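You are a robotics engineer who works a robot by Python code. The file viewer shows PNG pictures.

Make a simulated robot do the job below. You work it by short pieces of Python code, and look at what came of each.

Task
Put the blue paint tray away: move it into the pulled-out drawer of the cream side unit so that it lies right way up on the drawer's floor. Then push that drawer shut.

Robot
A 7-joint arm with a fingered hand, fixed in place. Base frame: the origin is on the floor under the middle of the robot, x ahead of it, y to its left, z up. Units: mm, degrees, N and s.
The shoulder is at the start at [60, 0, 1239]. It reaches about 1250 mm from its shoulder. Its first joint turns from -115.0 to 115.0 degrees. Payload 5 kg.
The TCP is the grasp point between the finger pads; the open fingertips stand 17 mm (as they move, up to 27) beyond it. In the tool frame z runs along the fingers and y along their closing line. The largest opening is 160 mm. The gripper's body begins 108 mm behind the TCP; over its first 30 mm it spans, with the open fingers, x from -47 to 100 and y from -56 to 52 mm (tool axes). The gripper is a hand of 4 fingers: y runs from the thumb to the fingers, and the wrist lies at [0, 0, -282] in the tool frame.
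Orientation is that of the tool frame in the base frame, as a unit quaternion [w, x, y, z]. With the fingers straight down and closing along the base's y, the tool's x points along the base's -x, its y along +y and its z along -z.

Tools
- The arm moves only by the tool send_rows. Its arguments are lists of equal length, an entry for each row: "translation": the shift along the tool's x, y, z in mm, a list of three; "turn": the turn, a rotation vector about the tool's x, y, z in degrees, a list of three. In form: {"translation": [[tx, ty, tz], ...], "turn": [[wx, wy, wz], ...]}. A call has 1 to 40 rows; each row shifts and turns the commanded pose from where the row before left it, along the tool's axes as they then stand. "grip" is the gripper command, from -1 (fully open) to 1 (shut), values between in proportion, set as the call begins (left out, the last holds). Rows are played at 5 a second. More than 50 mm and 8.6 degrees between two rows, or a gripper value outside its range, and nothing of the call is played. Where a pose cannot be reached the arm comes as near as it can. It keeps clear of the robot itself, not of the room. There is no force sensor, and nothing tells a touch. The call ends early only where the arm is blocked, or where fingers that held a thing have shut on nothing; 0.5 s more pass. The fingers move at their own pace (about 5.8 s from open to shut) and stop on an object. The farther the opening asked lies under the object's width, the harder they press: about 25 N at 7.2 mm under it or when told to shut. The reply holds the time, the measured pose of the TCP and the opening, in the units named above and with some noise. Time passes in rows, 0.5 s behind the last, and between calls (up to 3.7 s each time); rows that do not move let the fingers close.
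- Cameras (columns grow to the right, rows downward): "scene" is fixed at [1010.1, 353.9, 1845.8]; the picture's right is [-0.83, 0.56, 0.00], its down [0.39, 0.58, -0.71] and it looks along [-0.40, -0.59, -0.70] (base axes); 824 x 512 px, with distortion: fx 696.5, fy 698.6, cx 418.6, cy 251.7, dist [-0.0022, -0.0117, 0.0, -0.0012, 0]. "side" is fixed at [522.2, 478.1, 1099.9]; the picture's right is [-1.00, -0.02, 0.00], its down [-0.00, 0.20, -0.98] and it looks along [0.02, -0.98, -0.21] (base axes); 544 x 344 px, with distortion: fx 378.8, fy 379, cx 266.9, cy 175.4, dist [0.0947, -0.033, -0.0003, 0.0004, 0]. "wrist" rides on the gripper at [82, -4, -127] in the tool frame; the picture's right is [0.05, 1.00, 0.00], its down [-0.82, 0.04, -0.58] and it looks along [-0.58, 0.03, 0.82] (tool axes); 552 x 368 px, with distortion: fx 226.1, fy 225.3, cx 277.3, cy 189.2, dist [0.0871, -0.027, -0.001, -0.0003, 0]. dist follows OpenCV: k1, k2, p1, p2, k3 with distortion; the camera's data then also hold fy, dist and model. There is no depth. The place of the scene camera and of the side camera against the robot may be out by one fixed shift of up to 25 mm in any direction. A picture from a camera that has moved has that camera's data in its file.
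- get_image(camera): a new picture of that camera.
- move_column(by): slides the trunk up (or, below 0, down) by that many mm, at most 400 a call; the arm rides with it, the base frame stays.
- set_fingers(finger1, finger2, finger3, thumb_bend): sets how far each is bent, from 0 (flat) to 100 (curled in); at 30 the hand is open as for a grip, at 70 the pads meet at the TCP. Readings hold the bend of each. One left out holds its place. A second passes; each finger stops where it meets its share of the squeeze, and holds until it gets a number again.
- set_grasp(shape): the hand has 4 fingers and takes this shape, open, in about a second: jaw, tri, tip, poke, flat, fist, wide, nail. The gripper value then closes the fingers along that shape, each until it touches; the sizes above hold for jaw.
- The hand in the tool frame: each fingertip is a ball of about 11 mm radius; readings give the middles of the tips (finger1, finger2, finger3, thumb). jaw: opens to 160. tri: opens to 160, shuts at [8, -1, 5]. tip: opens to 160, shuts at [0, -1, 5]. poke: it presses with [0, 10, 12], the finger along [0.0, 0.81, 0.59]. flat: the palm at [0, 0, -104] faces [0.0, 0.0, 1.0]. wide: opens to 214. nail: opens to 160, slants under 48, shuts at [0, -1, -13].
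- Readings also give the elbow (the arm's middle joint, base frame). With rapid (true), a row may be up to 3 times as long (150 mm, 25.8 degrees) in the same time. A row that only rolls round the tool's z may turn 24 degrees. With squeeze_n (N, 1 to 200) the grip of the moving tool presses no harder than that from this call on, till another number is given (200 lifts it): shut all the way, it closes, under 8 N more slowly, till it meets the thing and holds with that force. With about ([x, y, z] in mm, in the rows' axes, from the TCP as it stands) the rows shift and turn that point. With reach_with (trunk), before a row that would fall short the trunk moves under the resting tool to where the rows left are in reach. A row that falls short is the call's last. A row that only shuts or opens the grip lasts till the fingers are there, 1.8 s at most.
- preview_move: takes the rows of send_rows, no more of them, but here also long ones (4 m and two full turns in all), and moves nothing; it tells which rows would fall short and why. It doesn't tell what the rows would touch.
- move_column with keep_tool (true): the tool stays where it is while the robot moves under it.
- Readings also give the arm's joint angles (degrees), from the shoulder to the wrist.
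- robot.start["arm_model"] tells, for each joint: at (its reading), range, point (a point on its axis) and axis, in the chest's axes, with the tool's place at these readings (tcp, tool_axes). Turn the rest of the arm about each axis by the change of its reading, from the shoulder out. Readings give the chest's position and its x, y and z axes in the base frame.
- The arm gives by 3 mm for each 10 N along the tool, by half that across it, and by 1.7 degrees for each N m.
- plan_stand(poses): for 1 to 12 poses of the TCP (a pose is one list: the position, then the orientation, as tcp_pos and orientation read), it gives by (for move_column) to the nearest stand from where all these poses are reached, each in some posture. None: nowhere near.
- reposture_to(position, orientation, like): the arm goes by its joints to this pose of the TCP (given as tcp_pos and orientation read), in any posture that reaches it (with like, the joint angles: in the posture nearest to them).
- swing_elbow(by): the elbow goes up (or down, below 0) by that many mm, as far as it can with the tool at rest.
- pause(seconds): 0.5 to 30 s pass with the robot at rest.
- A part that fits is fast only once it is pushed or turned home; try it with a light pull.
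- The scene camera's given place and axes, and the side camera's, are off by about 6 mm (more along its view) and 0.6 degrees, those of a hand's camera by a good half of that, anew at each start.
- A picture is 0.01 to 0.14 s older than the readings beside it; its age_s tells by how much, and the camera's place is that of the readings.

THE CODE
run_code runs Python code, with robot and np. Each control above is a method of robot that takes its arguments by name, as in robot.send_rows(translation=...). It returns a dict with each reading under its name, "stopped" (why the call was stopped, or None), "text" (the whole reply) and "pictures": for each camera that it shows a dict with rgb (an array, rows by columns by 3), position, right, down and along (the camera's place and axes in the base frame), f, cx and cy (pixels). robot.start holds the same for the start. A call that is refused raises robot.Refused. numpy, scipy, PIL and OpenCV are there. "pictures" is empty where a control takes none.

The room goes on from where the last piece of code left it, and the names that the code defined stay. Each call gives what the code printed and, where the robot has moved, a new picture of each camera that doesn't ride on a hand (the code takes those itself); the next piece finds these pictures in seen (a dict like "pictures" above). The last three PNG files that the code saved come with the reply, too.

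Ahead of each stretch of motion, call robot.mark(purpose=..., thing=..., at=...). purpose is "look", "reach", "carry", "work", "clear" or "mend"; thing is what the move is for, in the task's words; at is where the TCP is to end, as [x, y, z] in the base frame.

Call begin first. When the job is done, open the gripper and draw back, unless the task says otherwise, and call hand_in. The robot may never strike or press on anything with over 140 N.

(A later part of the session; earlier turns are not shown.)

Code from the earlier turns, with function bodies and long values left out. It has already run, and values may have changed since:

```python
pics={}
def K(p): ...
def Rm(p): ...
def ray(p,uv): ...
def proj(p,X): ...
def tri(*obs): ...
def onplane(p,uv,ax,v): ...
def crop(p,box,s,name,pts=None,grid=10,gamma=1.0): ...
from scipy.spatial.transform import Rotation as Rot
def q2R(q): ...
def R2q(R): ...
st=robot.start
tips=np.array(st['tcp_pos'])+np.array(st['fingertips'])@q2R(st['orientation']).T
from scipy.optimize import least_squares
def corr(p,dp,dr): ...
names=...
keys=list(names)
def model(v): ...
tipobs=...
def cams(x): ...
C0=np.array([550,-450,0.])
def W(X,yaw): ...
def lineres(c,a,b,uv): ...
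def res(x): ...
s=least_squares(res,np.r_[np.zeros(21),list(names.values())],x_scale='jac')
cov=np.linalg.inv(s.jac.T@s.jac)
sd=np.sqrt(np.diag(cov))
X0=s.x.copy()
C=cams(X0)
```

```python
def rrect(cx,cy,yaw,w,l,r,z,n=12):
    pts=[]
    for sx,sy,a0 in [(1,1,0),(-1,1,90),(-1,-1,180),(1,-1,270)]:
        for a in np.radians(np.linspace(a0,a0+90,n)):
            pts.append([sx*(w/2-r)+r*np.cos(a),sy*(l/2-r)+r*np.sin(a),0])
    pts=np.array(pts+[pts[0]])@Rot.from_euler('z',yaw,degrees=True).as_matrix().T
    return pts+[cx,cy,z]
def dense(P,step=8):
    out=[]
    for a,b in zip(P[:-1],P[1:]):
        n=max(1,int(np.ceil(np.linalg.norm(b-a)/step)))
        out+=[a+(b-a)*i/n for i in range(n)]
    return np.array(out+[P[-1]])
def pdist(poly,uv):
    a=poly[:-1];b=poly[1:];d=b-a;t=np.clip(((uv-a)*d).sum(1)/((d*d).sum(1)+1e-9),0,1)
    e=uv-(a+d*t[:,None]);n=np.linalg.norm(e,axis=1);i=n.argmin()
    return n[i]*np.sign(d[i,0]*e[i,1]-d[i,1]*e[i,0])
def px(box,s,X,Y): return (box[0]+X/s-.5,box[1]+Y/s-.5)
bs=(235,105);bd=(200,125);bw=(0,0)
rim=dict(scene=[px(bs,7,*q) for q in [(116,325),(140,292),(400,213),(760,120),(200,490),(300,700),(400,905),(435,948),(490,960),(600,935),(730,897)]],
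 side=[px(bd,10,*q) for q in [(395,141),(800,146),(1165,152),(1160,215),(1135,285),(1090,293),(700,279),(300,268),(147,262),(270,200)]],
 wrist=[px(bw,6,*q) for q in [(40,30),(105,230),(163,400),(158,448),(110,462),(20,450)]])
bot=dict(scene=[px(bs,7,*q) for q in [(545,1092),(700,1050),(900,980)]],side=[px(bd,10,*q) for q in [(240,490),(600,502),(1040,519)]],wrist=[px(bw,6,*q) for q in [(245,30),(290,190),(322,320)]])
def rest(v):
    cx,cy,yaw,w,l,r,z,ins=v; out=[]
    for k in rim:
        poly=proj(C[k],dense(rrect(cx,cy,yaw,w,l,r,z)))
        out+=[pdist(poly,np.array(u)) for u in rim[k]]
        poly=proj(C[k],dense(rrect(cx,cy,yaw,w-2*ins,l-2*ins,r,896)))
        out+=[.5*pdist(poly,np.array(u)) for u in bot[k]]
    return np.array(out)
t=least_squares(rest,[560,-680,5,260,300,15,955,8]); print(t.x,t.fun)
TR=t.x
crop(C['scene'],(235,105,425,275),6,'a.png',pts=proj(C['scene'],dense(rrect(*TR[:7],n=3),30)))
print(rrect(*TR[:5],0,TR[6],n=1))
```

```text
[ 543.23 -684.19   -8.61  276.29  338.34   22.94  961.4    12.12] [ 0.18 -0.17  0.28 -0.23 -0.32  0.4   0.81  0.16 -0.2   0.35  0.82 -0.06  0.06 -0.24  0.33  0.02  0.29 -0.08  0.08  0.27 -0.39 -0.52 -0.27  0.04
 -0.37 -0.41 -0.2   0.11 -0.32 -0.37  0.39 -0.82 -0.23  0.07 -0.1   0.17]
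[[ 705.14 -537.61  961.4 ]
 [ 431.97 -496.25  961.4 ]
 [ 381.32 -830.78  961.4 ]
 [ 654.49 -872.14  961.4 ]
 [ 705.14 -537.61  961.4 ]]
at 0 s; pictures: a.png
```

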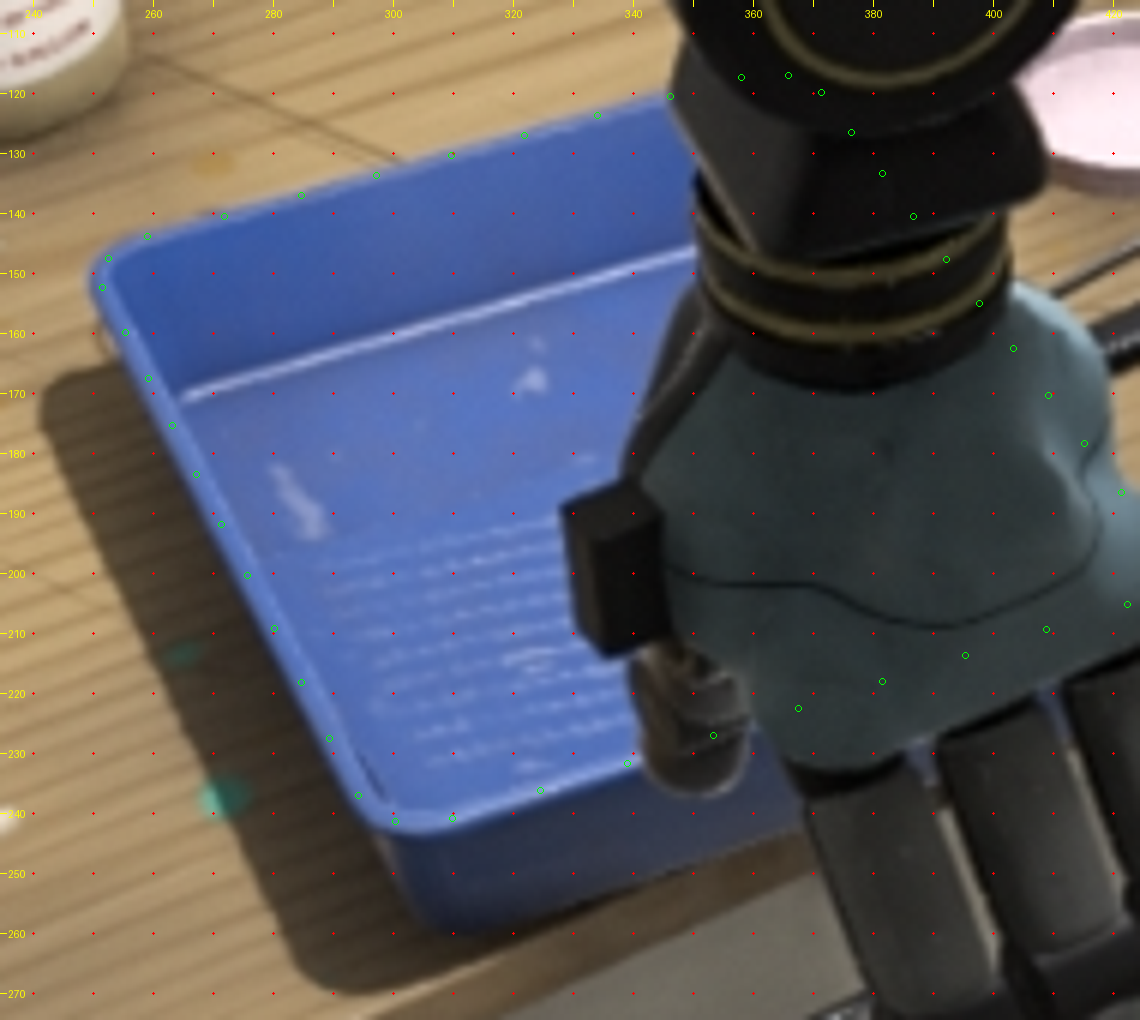

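```python
def Rz(a): return Rot.from_euler('z',a,degrees=True).as_matrix()
def Rx(a): return Rot.from_euler('x',a,degrees=True).as_matrix()
def Ry(a): return Rot.from_euler('y',a,degrees=True).as_matrix()
Rt=Rz(TR[2]); Ct=np.array([TR[0],TR[1],0])
def toT(X): return (np.array(X)-Ct)@Rt
def fromT(X): return Rt@np.array(X,float)+Ct
for uv in [(266,170.5),(345,147.5),(290,194),(310,194.5)]:
    print(uv,[toT(onplane(C['scene'],uv,2,z)) for z in (899,910,920)])
for z in (920,930,940,950): print(toT(onplane(C['wrist'],(21,67),2,z)),toT(onplane(C['wrist'],(1,62.5),2,z)))
R0=np.diag([-1.,1,-1])
def pose(r): return np.array(r['tcp_pos'],float),q2R(r['orientation'])
def rows_from(poses):
    T=[];Wv=[]
    for (p0,Ra),(p1,Rb) in zip(poses[:-1],poses[1:]):
        T.append((Ra.T@(p1-p0)).round(3).tolist()); Wv.append(np.degrees(Rot.from_matrix(Ra.T@Rb).as_rotvec()).round(3).tolist())
    return dict(translation=T,turn=Wv)
from scipy.interpolate import PchipInterpolator
def path(wps,v=40,w=7,ramp=2.5):
    P=np.array([p for p,_ in wps],float); Ra=wps[0][1]
    V=np.array([np.degrees(Rot.from_matrix(R@Ra.T).as_rotvec()) for _,R in wps])
    d=np.maximum(np.linalg.norm(np.diff(P,axis=0),axis=1)/v,np.linalg.norm(np.diff(V,axis=0),axis=1)/w)
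    u=np.r_[0,np.cumsum(d)]; f=PchipInterpolator(u,np.c_[P,V])
    uu=np.linspace(0,u[-1],600); Y=f(uu); dY=np.diff(Y,axis=0)
    ss=np.r_[0,np.cumsum(np.maximum(np.linalg.norm(dY[:,:3],axis=1)/v,np.linalg.norm(dY[:,3:],axis=1)/w))]
    n=int(np.ceil(ss[-1]+ramp)); k=np.arange(n)+.5
    sp=np.minimum(1,np.minimum(k,n-k)/ramp); sk=np.r_[0,np.cumsum(sp)]/sp.sum()*ss[-1]
    Y=f(np.interp(sk,ss,uu))
    return [(y[:3],Rot.from_rotvec(np.radians(y[3:])).as_matrix()@Ra) for y in Y]
Rp=Rx(-7)@R0            # in the drawer: tool z leans toward the tray's inside (-y)
Rg=Rz(TR[2]-90)@Rp
print(Rg)
pg=fromT([130,-5,925]); ppre=pg-Rg[:,2]*95
print(pg,ppre)
Rpush=Rx(-55)@R0
print(robot.plan_stand(poses=[list(pg)+R2q(Rg),[600,-290,640]+R2q(Rp),[600,-130,690]+R2q(Rpush),[600,-560,690]+R2q(Rpush)])['text'])
p0,Rc=pose(robot.start)
pl=path([(p0,Rc),(ppre+[2,90,55],Rz(14)@Rg),(ppre,Rg)],v=45,w=7.8)
print(len(pl)); print(robot.preview_move(**rows_from(pl))['text'])
print(robot.preview_move(**rows_from(pl+[(pg,Rg),(pg+[0,0,80],Rg),(np.array([600,-230,1000.]),Rp),(np.array([600,-290,640.]),Rp)]))['text'])
```

```text
(266, 170.5) [array([ 114.55, -154.91,  899.  ]), array([ 116.99, -140.28,  910.  ]), array([ 119.12, -127.01,  920.  ])]
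(345, 147.5) [array([ -73.44, -157.78,  899.  ]), array([ -68.88, -143.13,  910.  ]), array([ -64.74, -129.76,  920.  ])]
(290, 194) [array([ 91.61, -53.5 , 899.  ]), array([ 94.23, -40.05, 910.  ]), array([ 96.71, -27.74, 920.  ])]
(310, 194.5) [array([ 53.73, -33.14, 899.  ]), array([ 56.89, -19.92, 910.  ]), array([ 59.72,  -7.86, 920.  ])]
[136.87 123.17 920.  ] [136.56  97.84 920.  ]
[133.57 132.28 930.  ] [133.17 107.54 930.  ]
[130.19 141.27 940.  ] [129.88 117.26 940.  ]
[126.89 150.38 950.  ] [126.49 126.96 950.  ]
[[ 0.15  0.98 -0.12]
 [ 0.99 -0.15  0.02]
 [ 0.   -0.12 -0.99]]
[ 671.02 -708.6   925.  ] [ 682.47 -710.33 1019.29]
by: None
17
would fall short: row 15, 16 (row 15: the arm is stretched; short by 5.0 mm and 1.0 degrees; no clear posture reaches the last pose from here; it does with the tool turned by [-4.0, -30.0, 0.0] degrees about the base axes; with reach_with the robot looks for a place from which the rows are in reach)
fingertips at the last pose, as now bent (base frame): [[774.0, -693.0, 1001.0], [770.0, -722.0, 1001.0], [765.0, -752.0, 1001.0], [592.0, -695.0, 1026.0]]
would fall short: row 15, 16, 17 (row 15: the arm is stretched; short by 5.0 mm and 1.0 degrees; another posture of the arm reaches the last pose; with reach_with the robot looks for a place from which the rows are in reach)
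fingertips at the last pose, as now bent (base frame): [[571.0, -200.0, 622.0], [601.0, -200.0, 622.0], [631.0, -200.0, 622.0], [601.0, -381.0, 647.0]]
at 0 s; pictures: scene, side
```

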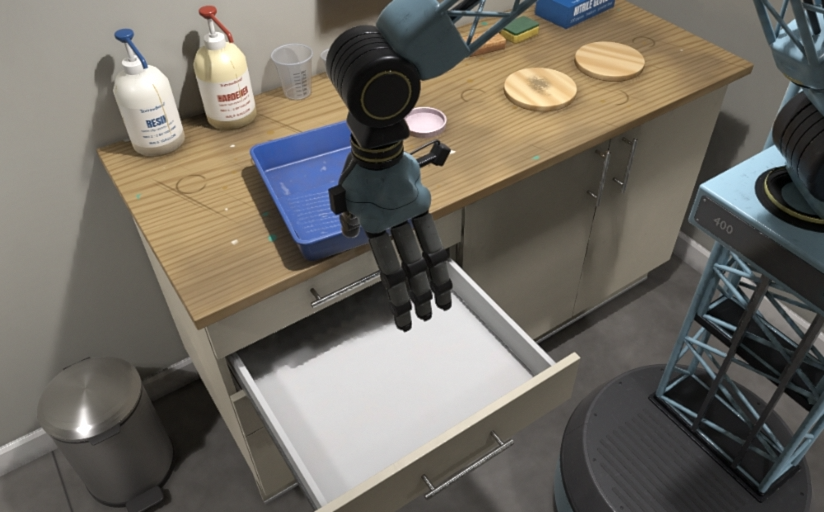

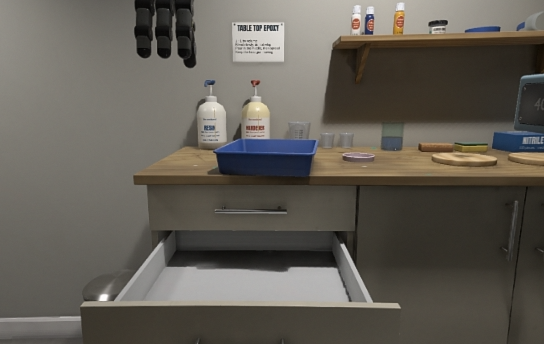

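```python
p0,Rc=pose(robot.start)
def tool(X): return ((np.array(X)-p0)@Rc).round(1)
w=C['wrist']
for nm,uv,x in [('f1 tip',(427,152),30),('f1 dip',(453,151),41),('f1 pip',(485,196),42),('th tip',(134,178),0),('th dip',(115,181),12),('th pip',(103,228),15)]:
    print(nm,tool(onplane(w,uv,0,p0[0]-x)))
Rp2=Rx(-7)@Rz(180)@R0
Rg2=Rz(TR[2]+90)@Rp2
pg2=fromT([-132,-25,930]);print(pg2,Rg2)
for ps in ([list(pg2)+R2q(Rg2)],[[600,-290,645]+R2q(Rp2)],[list(pg2)+R2q(Rg2),[600,-290,645]+R2q(Rp2)],[[600,-130,690]+R2q(Rx(-50)@Rz(180)@R0),[600,-560,690]+R2q(Rx(-50)@Rz(180)@R0)]):
    print(robot.plan_stand(poses=ps)['text'])
crop(pics['wrist'],(40,140,200,368),5,'a.png',gamma=.6)
crop(pics['wrist'],(350,120,552,368),5,'b.png',gamma=.6)
```

```text
f1 tip [30.  87.3 -4.5]
f1 dip [ 41.1  82.3 -27.1]
f1 pip [ 42.1  68.3 -65. ]
th tip [  0.  -90.3  -1.3]
th dip [ 12.  -85.5 -23. ]
th pip [ 15.1 -67.9 -60.5]
[ 408.98 -689.15  930.  ] [[ 0.15  0.98  0.12]
 [ 0.99 -0.15 -0.02]
 [ 0.    0.12 -0.99]]
by: 0.0
by: 0.0
by: 0.0
by: 0.0
at 0 s; pictures: scene, side, a.png, b.png
```

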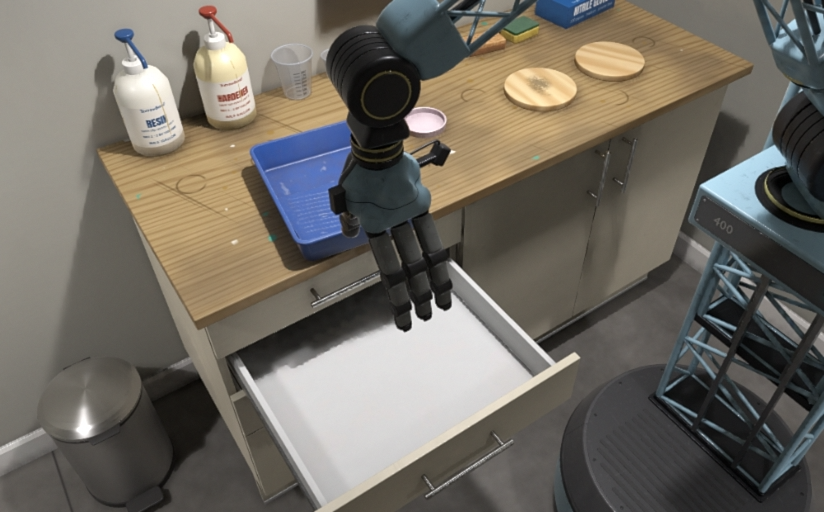

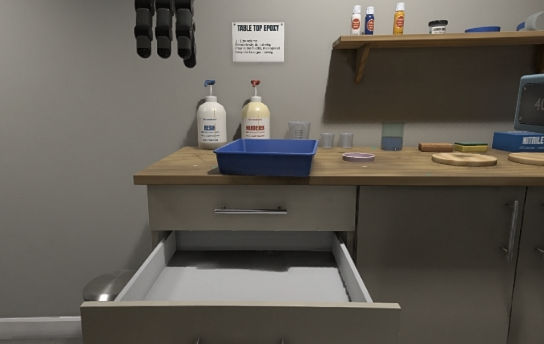

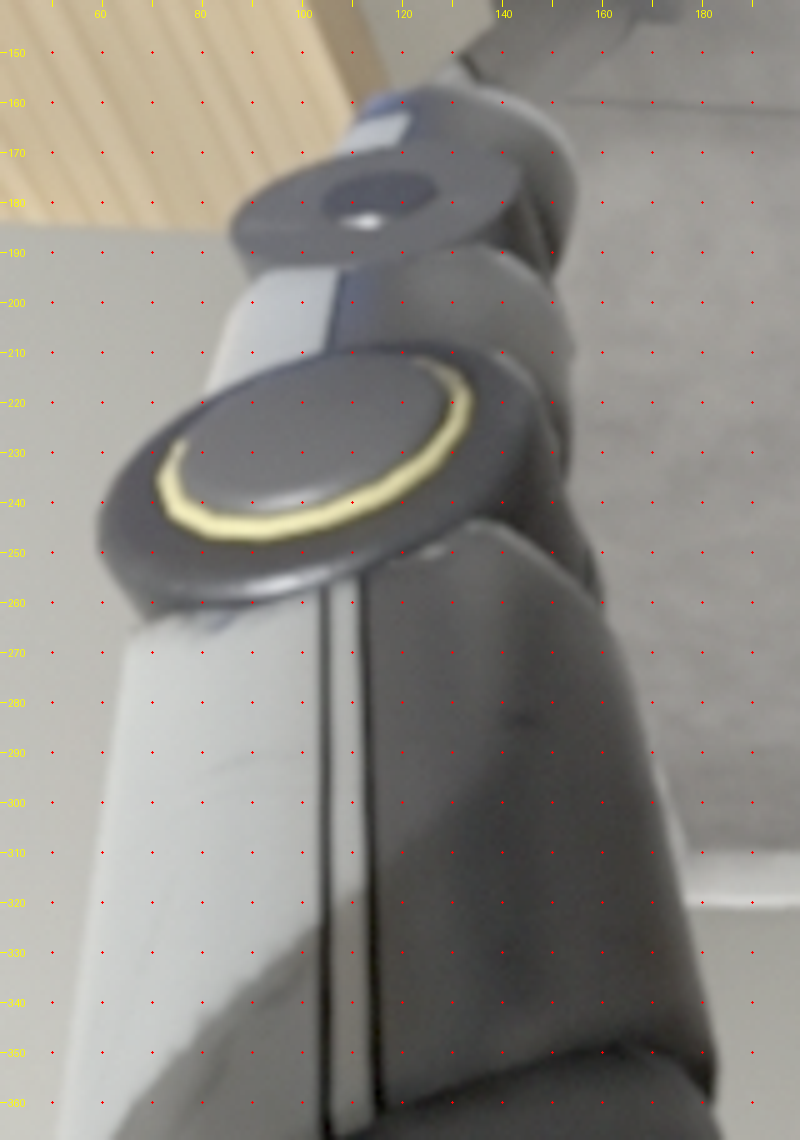

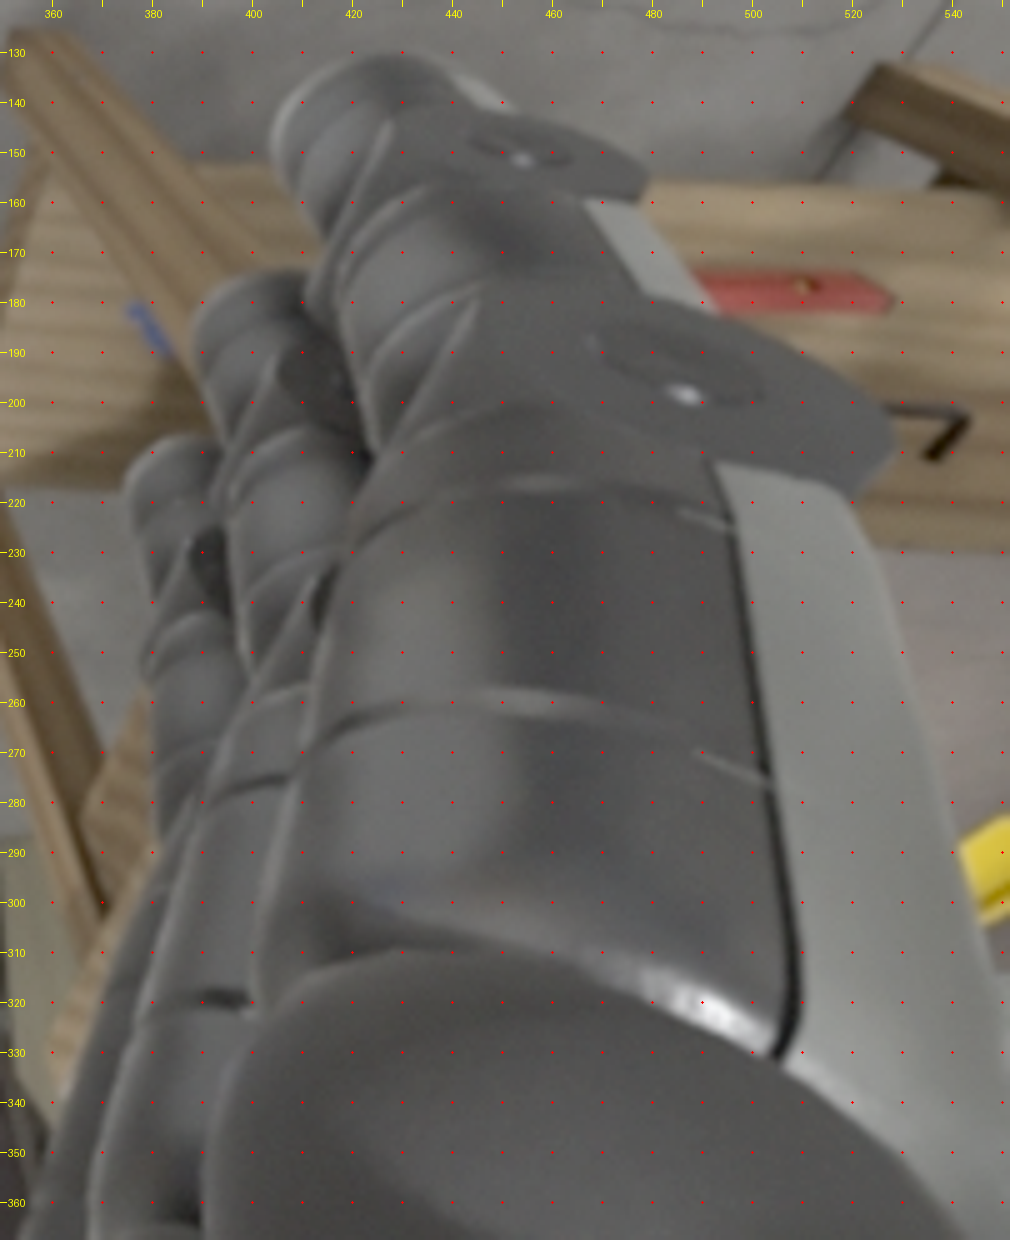

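```python
def Rgrasp(t): return Rz(TR[2]+90)@Rx(-t)@Rz(180)@R0
def Rplace(t): return Rx(-t)@Rz(180)@R0
print('dish',onplane(C['scene'],(426,120),2,910),'resin',onplane(C['scene'],(158,155),2,895),'hard',onplane(C['scene'],(232,130),2,895),'cup',onplane(C['scene'],(298,100),2,895))
Rg=Rgrasp(15); ppre=fromT([-146,-15,1012]); print(ppre)
pl=path([(p0,Rc),(ppre+[45,85,60],Rz(14)@Rg),(ppre,Rg)],v=45,w=7.8)
print(len(pl)); print(robot.preview_move(**rows_from(pl))['text'])
for t in (7,28):
    ch=pl+[(pg2,Rgrasp(t)),(pg2+[0,0,80],Rgrasp(t)),(np.array([590,-230,1000.]),Rplace(t)),(np.array([590,-330,640.]),Rplace(t)),(np.array([590,-280,800.]),Rplace(t)),(np.array([600,-80,780.]),Rplace(45)),(np.array([600,-100,680.]),Rplace(50)),(np.array([600,-560,680.]),Rplace(50))]
    print(robot.preview_move(**rows_from(ch))['text'])
```

```text
dish [ 240.7 -801.2  910. ] resin [  811.1 -1054.2   895. ] hard [  631.7 -1050.    895. ] cup [  442.3 -1077.5   895. ]
[ 396.63 -677.17 1012.  ]
18
every row is in reach
fingertips at the last pose, as now bent (base frame): [[489.0, -659.0, 1028.0], [484.0, -689.0, 1028.0], [480.0, -719.0, 1028.0], [310.0, -663.0, 983.0]]
every row is in reach
fingertips at the last pose, as now bent (base frame): [[630.0, -622.0, 744.0], [600.0, -622.0, 744.0], [570.0, -622.0, 744.0], [601.0, -502.0, 606.0]]
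every row is in reach
fingertips at the last pose, as now bent (base frame): [[630.0, -622.0, 744.0], [600.0, -622.0, 744.0], [570.0, -622.0, 744.0], [601.0, -502.0, 606.0]]
at 0 s; pictures: scene, side
```

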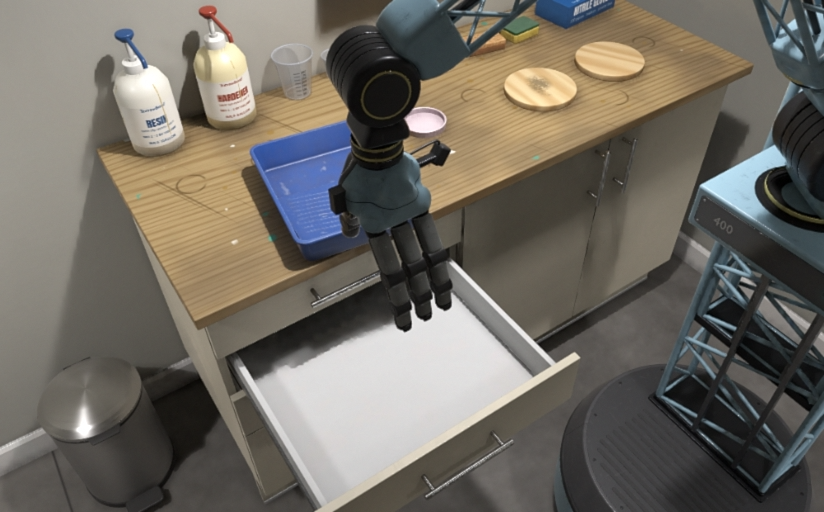

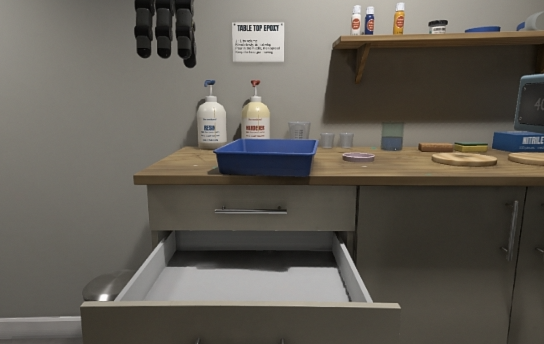

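```python
def gv(width): return 1-2*width/160
robot.mark(purpose='reach',thing='blue paint tray',at=[410,-680,935])
r=robot.send_rows(**rows_from(pl),grip=gv(40)); print(r['text'])
cur=pl[-1]
def snap():
    o={c:robot.get_image(camera=c)['pictures'][c] for c in ['scene','side','wrist']}
    x=X0
    return dict(scene=corr(o['scene'],x[0:3]+x[3:6],x[6:9]),side=corr(o['side'],x[0:3]+x[9:12],x[12:15]),wrist=o['wrist'])
def tipsW(r):
    p,R=pose(r); return p+np.array(r['fingertips'])@R.T
S1=snap(); r1=r
rimP=dense(rrect(*TR[:7],n=3),30)
crop(S1['scene'],(235,40,475,275),5,'a.png',pts=proj(S1['scene'],np.r_[rimP,tipsW(r)]))
crop(S1['side'],(250,40,380,190),7,'b.png',pts=proj(S1['side'],tipsW(r)),gamma=.6)
crop(S1['wrist'],(0,0,552,368),3,'c.png',pts=proj(S1['wrist'],np.r_[rimP,tipsW(r)]),grid=20)
```

```text
t: 4.0
tcp_pos: [398.5, -676.3, 1011.1]
orientation: [0.097, 0.75, 0.648, 0.086]
gripper_width: 39.4
shape: jaw
bend: [60.0, 60.0, 60.0, 60.0]
fingertips: [[30.1, 30.2, 6.0], [-0.7, 30.4, 6.2], [-29.2, 30.2, 5.8], [0.4, -32.6, 4.0]]
joint angles: [65.9, 41.7, -3.4, 94.1, 24.4, 39.2, -78.3]
elbow: [204.9, -333.4, 1581.3]
joints allow a turn about the tool's z of: [280.0, -140.0]
trunk travel left (down, up): [-594.0, 396.0]
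chest position: [0.5, -0.4, 1239.2]
chest axes: [[1.0, 0.0, 0.0], [0.0, 1.0, 0.0002], [0.0, -0.0002, 1.0]]
at 4 s; pictures: scene, side, a.png, b.png, c.png
```

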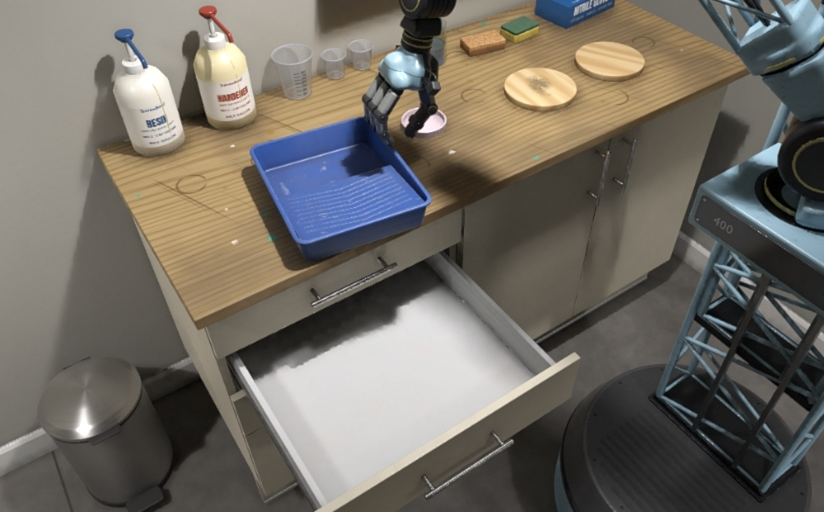

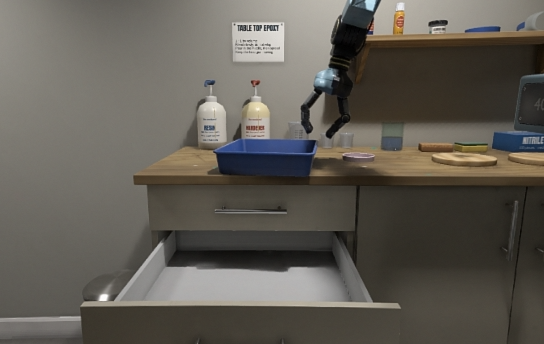

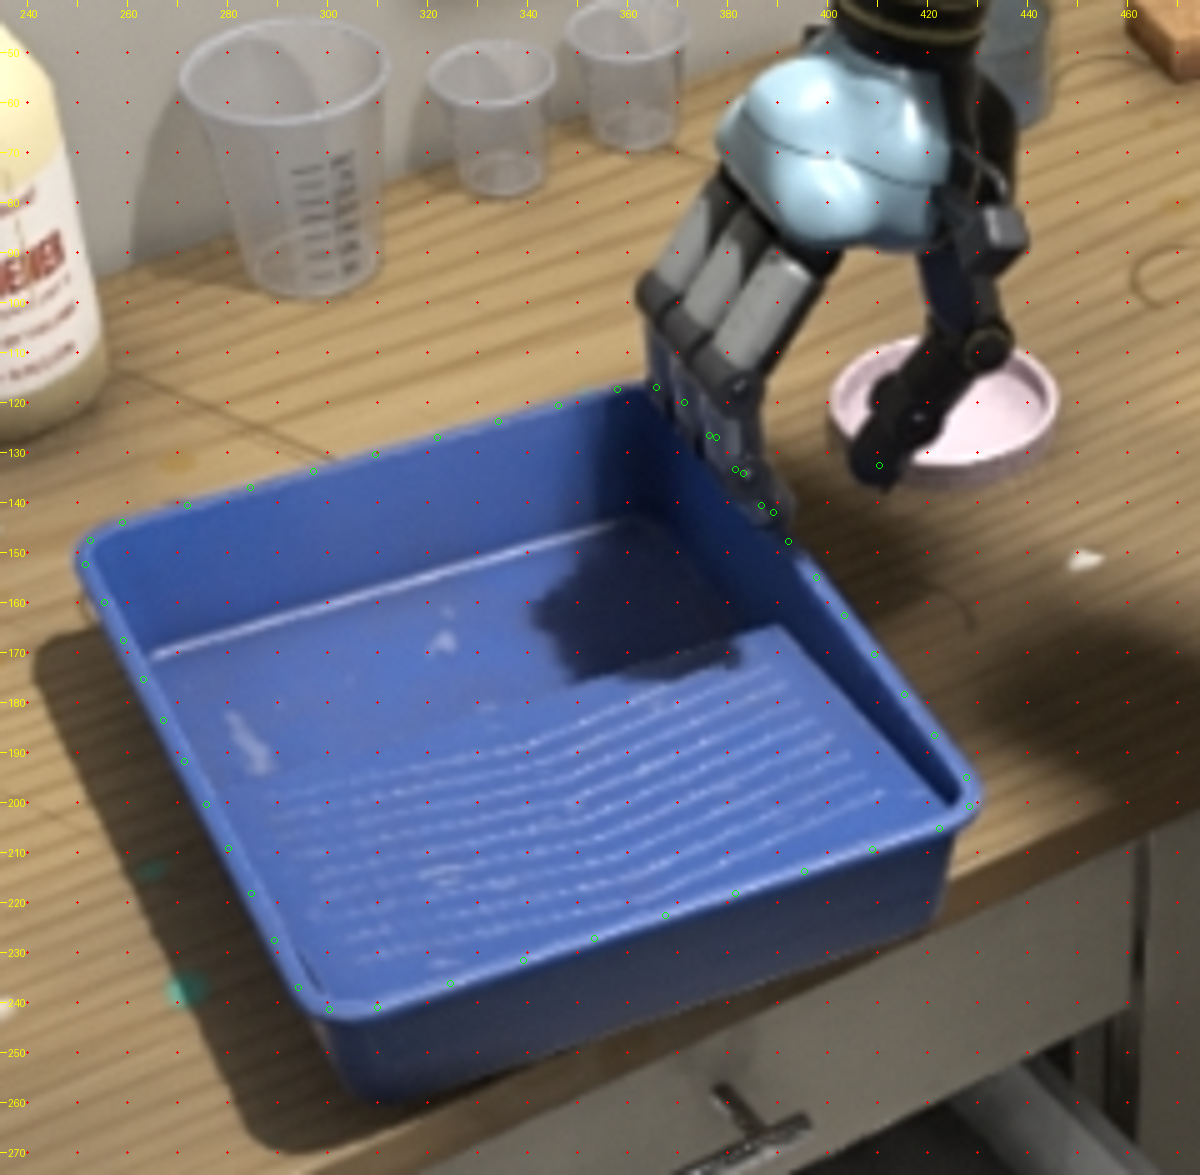

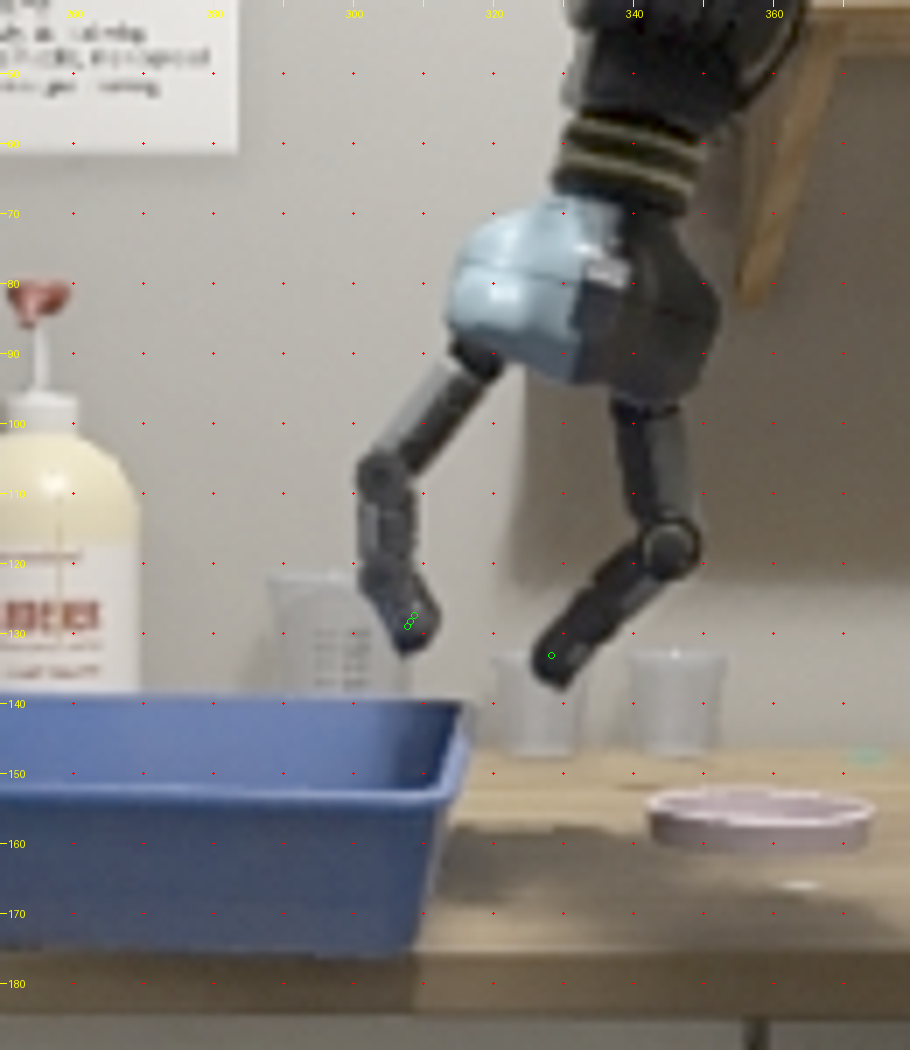

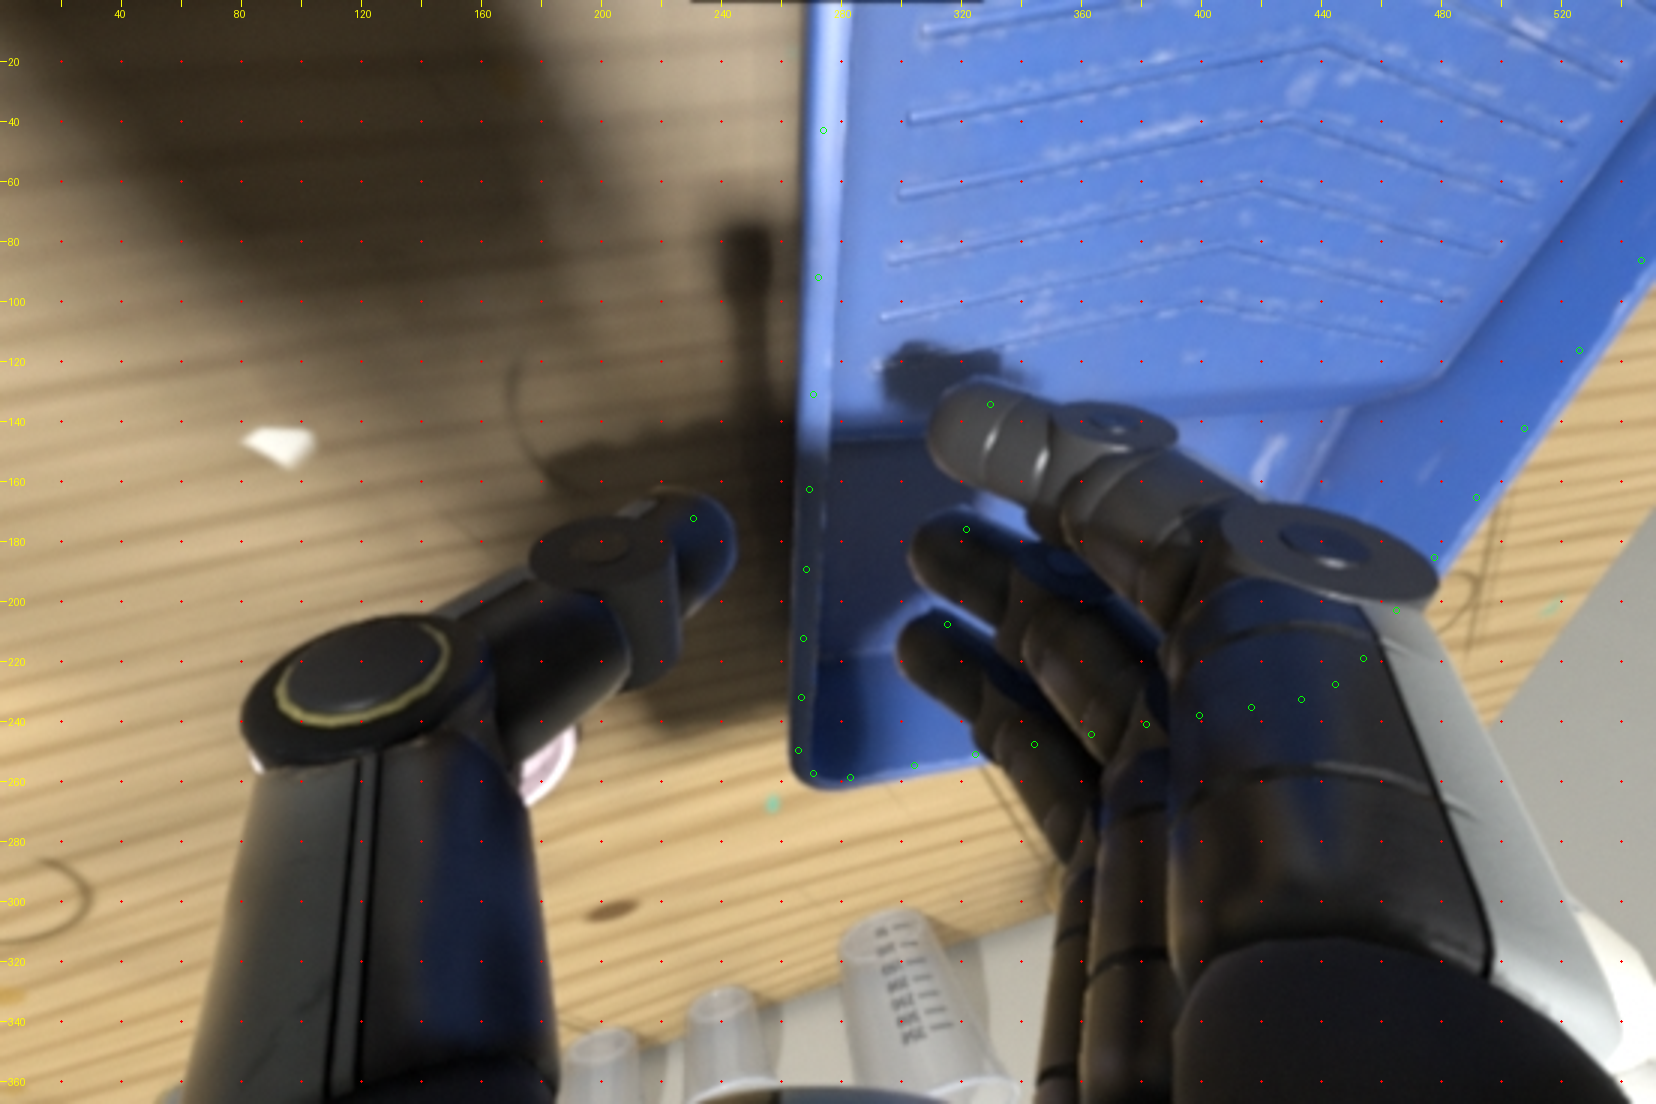

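```python
def onT(p,uv,ax,v):
    o,d=ray(p,uv); o=toT(o); d=d@Rt; return (o+d*(v-o[ax])/d[ax]).round(1)
sc,wr,sd_=S1['scene'],S1['wrist'],S1['side']
X,e=tri((sc,(390,165)),(wr,(274,137.5))); print('ramp corner',toT(X),e)
for uv in [(390,165),(405,181),(424,201)]: print('ramp/wall',onT(sc,uv,0,-130),onT(sc,uv,0,-133))
for uv in [(480,123),(550,35),(450,135),(432,165)]: print('far side',onT(wr,uv,0,131),onT(wr,uv,0,126))
X,e=tri((sc,(388,172.5)),(wr,(291,121.5))); print('rib1 end',toT(X),e)
X,e=tri((sc,(391.5,176)),(wr,(293,105.5))); print('rib2 end',toT(X),e)
X,e=tri((sc,(404,190.5)),(wr,(307,11))); print('rib6 end',toT(X),e)
p1,R1=pose(r1)
def onTool(p,uv,x):
    o,d=ray(p,uv); o=(o-p1)@R1; d=d@R1; return (o+d*(x-o[0])/d[0]).round(1)
for nm,uv,x in [('f tip',(308.3,129),30),('f dip',(303.7,122.5),40),('f pip',(303.7,107),40),('f mcp',(317.5,90),40),('t tip',(329,134),0),('t dip',(335.5,126),10),('t pip',(345,117.5),12),('t base',(341.5,95),10)]:
    print(nm,onTool(sd_,uv,x))
for nm,uv,x in [('f dip',(371,141),41),('f pip',(440,181),42),('t dip',(200,181),12),('t pip',(122,222),15)]: print(nm,onTool(wr,uv,x))
crop(sc,(330,130,440,235),10,'a.png',gamma=.7)
crop(wr,(230,0,400,270),4,'b.png',gamma=.55)
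```

```text
ramp corner [-126.3   -19.74  926.4 ] [1.1, 1.1]
ramp/wall [-130.   -26.6  919.7] [-133.   -34.1  913.6]
ramp/wall [-130.    53.2  932.7] [-133.    46.2  926.6]
ramp/wall [-130.   145.5  948.4] [-133.   139.2  942.5]
far side [131.  -17.9 928.2] [126.  -16.6 931.4]
far side [131.   70.1 943.1] [126.   70.1 946.1]
far side [131.  -43.3 901.7] [126.  -41.5 905.4]
far side [131.  -91.3 899.2] [126.  -88.8 903. ]
rib1 end [-111.49   -2.63  924.8 ] [3.8, 3.8]
rib2 end [-112.16   13.15  926.5 ] [4.4, 4.4]
rib6 end [-111.51   78.99  934.7 ] [4.3, 4.3]
f tip [30.  28.5  5.6]
f dip [ 40.   46.6 -10. ]
f pip [ 40.   59.1 -53. ]
f mcp [  40.    34.3 -109.2]
t tip [  0.  -35.2   6.1]
t dip [ 10.  -46.4 -22.7]
t pip [ 12.  -65.4 -53.9]
t base [  10.   -36.2 -113.2]
f dip [ 41.   40.7 -28.7]
f pip [ 42.   51.5 -63.5]
t dip [ 12.  -43.6 -25.2]
t pip [ 15.  -63.2 -61.1]
at 4 s; pictures: a.png, b.png
```

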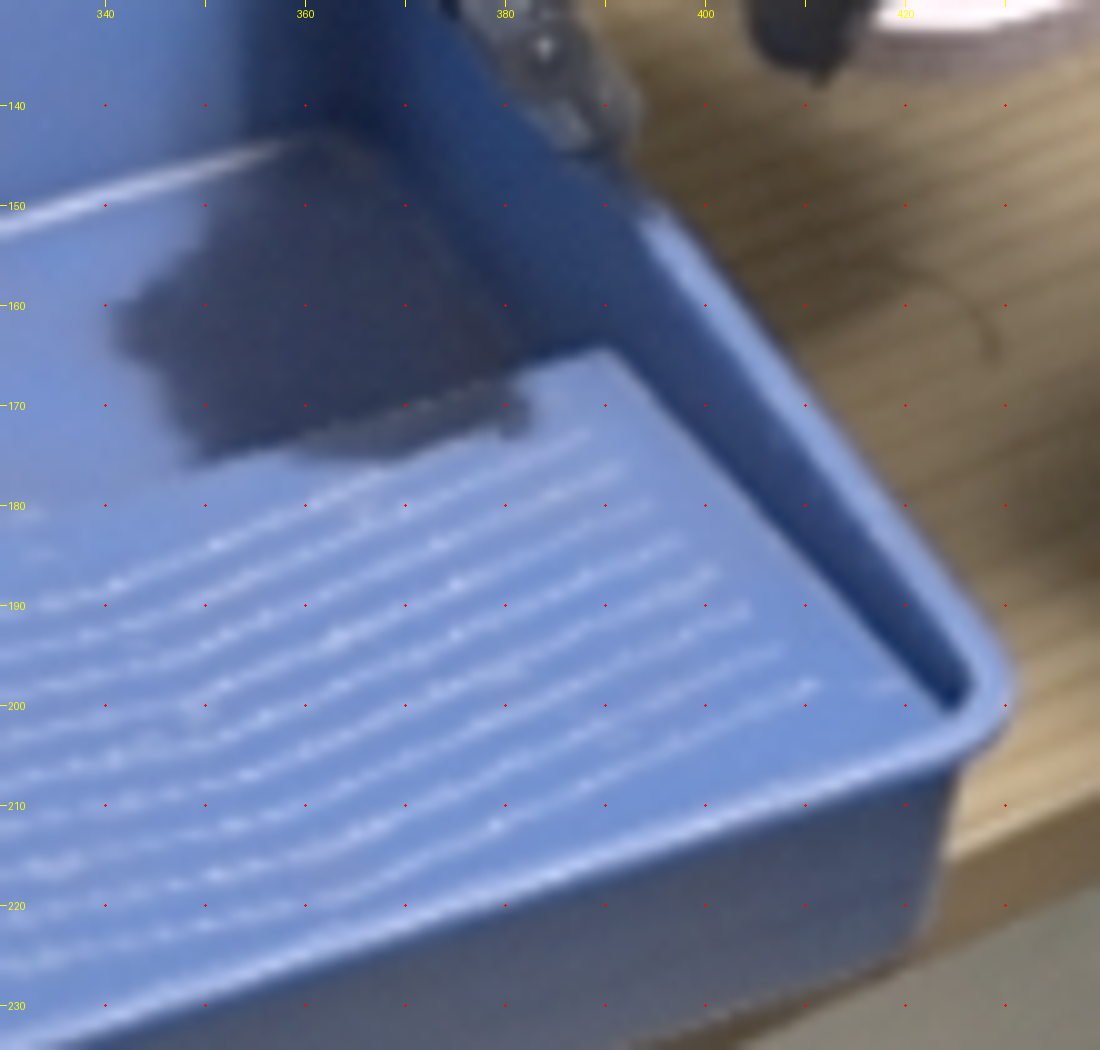

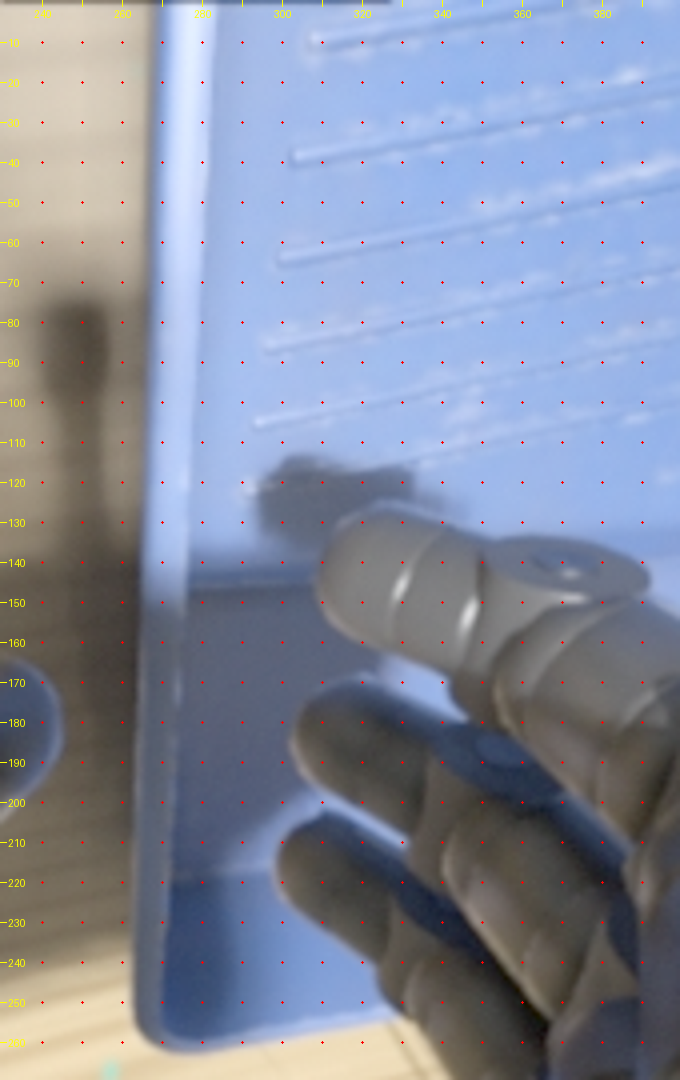

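```python
Rg=Rgrasp(30); pg=fromT([-135,-12,944]); print(pg)
robot.mark(purpose='reach',thing='blue paint tray',at=pg.round().tolist())
pl=path([cur,(pg,Rg)],v=20,w=5,ramp=2)
r=robot.send_rows(**rows_from(pl)); cur=pl[-1]; print(r['text'])
Z=lambda n: dict(translation=[[0,0,0]]*n,turn=[[0,0,0]]*n)
if not r['stopped']:
    r=robot.send_rows(**Z(1),grip=1); print(r['text'])
S2=snap()
def show(S,r,extra=None):
    pts=tipsW(r) if extra is None else np.r_[extra,tipsW(r)]
    crop(S['scene'],(235,40,475,275),4,'a.png',pts=proj(S['scene'],pts))
    crop(S['side'],(200,50,390,200),6,'b.png',pts=proj(S['side'],pts),gamma=.6)
    crop(S['wrist'],(0,0,552,368),2,'c.png',pts=proj(S['wrist'],pts),grid=20,gamma=.7)
show(S2,r,rimP)
```

```text
[ 407.96 -675.85  944.  ]
t: 5.6
tcp_pos: [408.5, -673.2, 942.0]
orientation: [0.196, 0.733, 0.629, 0.171]
gripper_width: 39.4
shape: jaw
bend: [60.0, 60.0, 60.0, 60.0]
fingertips: [[30.1, 30.2, 6.0], [-0.7, 30.4, 6.2], [-29.2, 30.2, 5.8], [0.4, -32.6, 4.0]]
joint angles: [83.0, 48.1, 14.6, 99.4, 39.9, 26.1, -100.5]
elbow: [120.0, -393.8, 1545.9]
joints allow a turn about the tool's z of: [290.0, -130.0]
trunk travel left (down, up): [-594.0, 396.0]
chest position: [0.8, -0.1, 1238.2]
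chest axes: [[1.0, 0.0001, -0.0001], [-0.0001, 1.0, 0.0002], [0.0001, -0.0002, 1.0]]
t: 8.0
tcp_pos: [410.6, -674.5, 944.0]
orientation: [0.196, 0.733, 0.628, 0.174]
gripper_width: 0.5
shape: jaw
bend: [70.0, 70.0, 70.0, 70.0]
fingertips: [[29.7, 10.8, 7.0], [0.9, 10.9, 5.7], [-30.3, 10.6, 6.1], [0.5, -12.1, 4.0]]
joint angles: [83.1, 48.1, 14.8, 99.2, 39.9, 26.4, -100.5]
elbow: [121.4, -392.6, 1541.1]
joints allow a turn about the tool's z of: [290.0, -130.0]
trunk travel left (down, up): [-594.0, 396.0]
chest position: [0.7, 0.0, 1238.2]
chest axes: [[1.0, 0.0001, 0.0], [-0.0001, 1.0, 0.0001], [0.0, -0.0001, 1.0]]
at 8 s; pictures: scene, side, a.png, b.png, c.png
```

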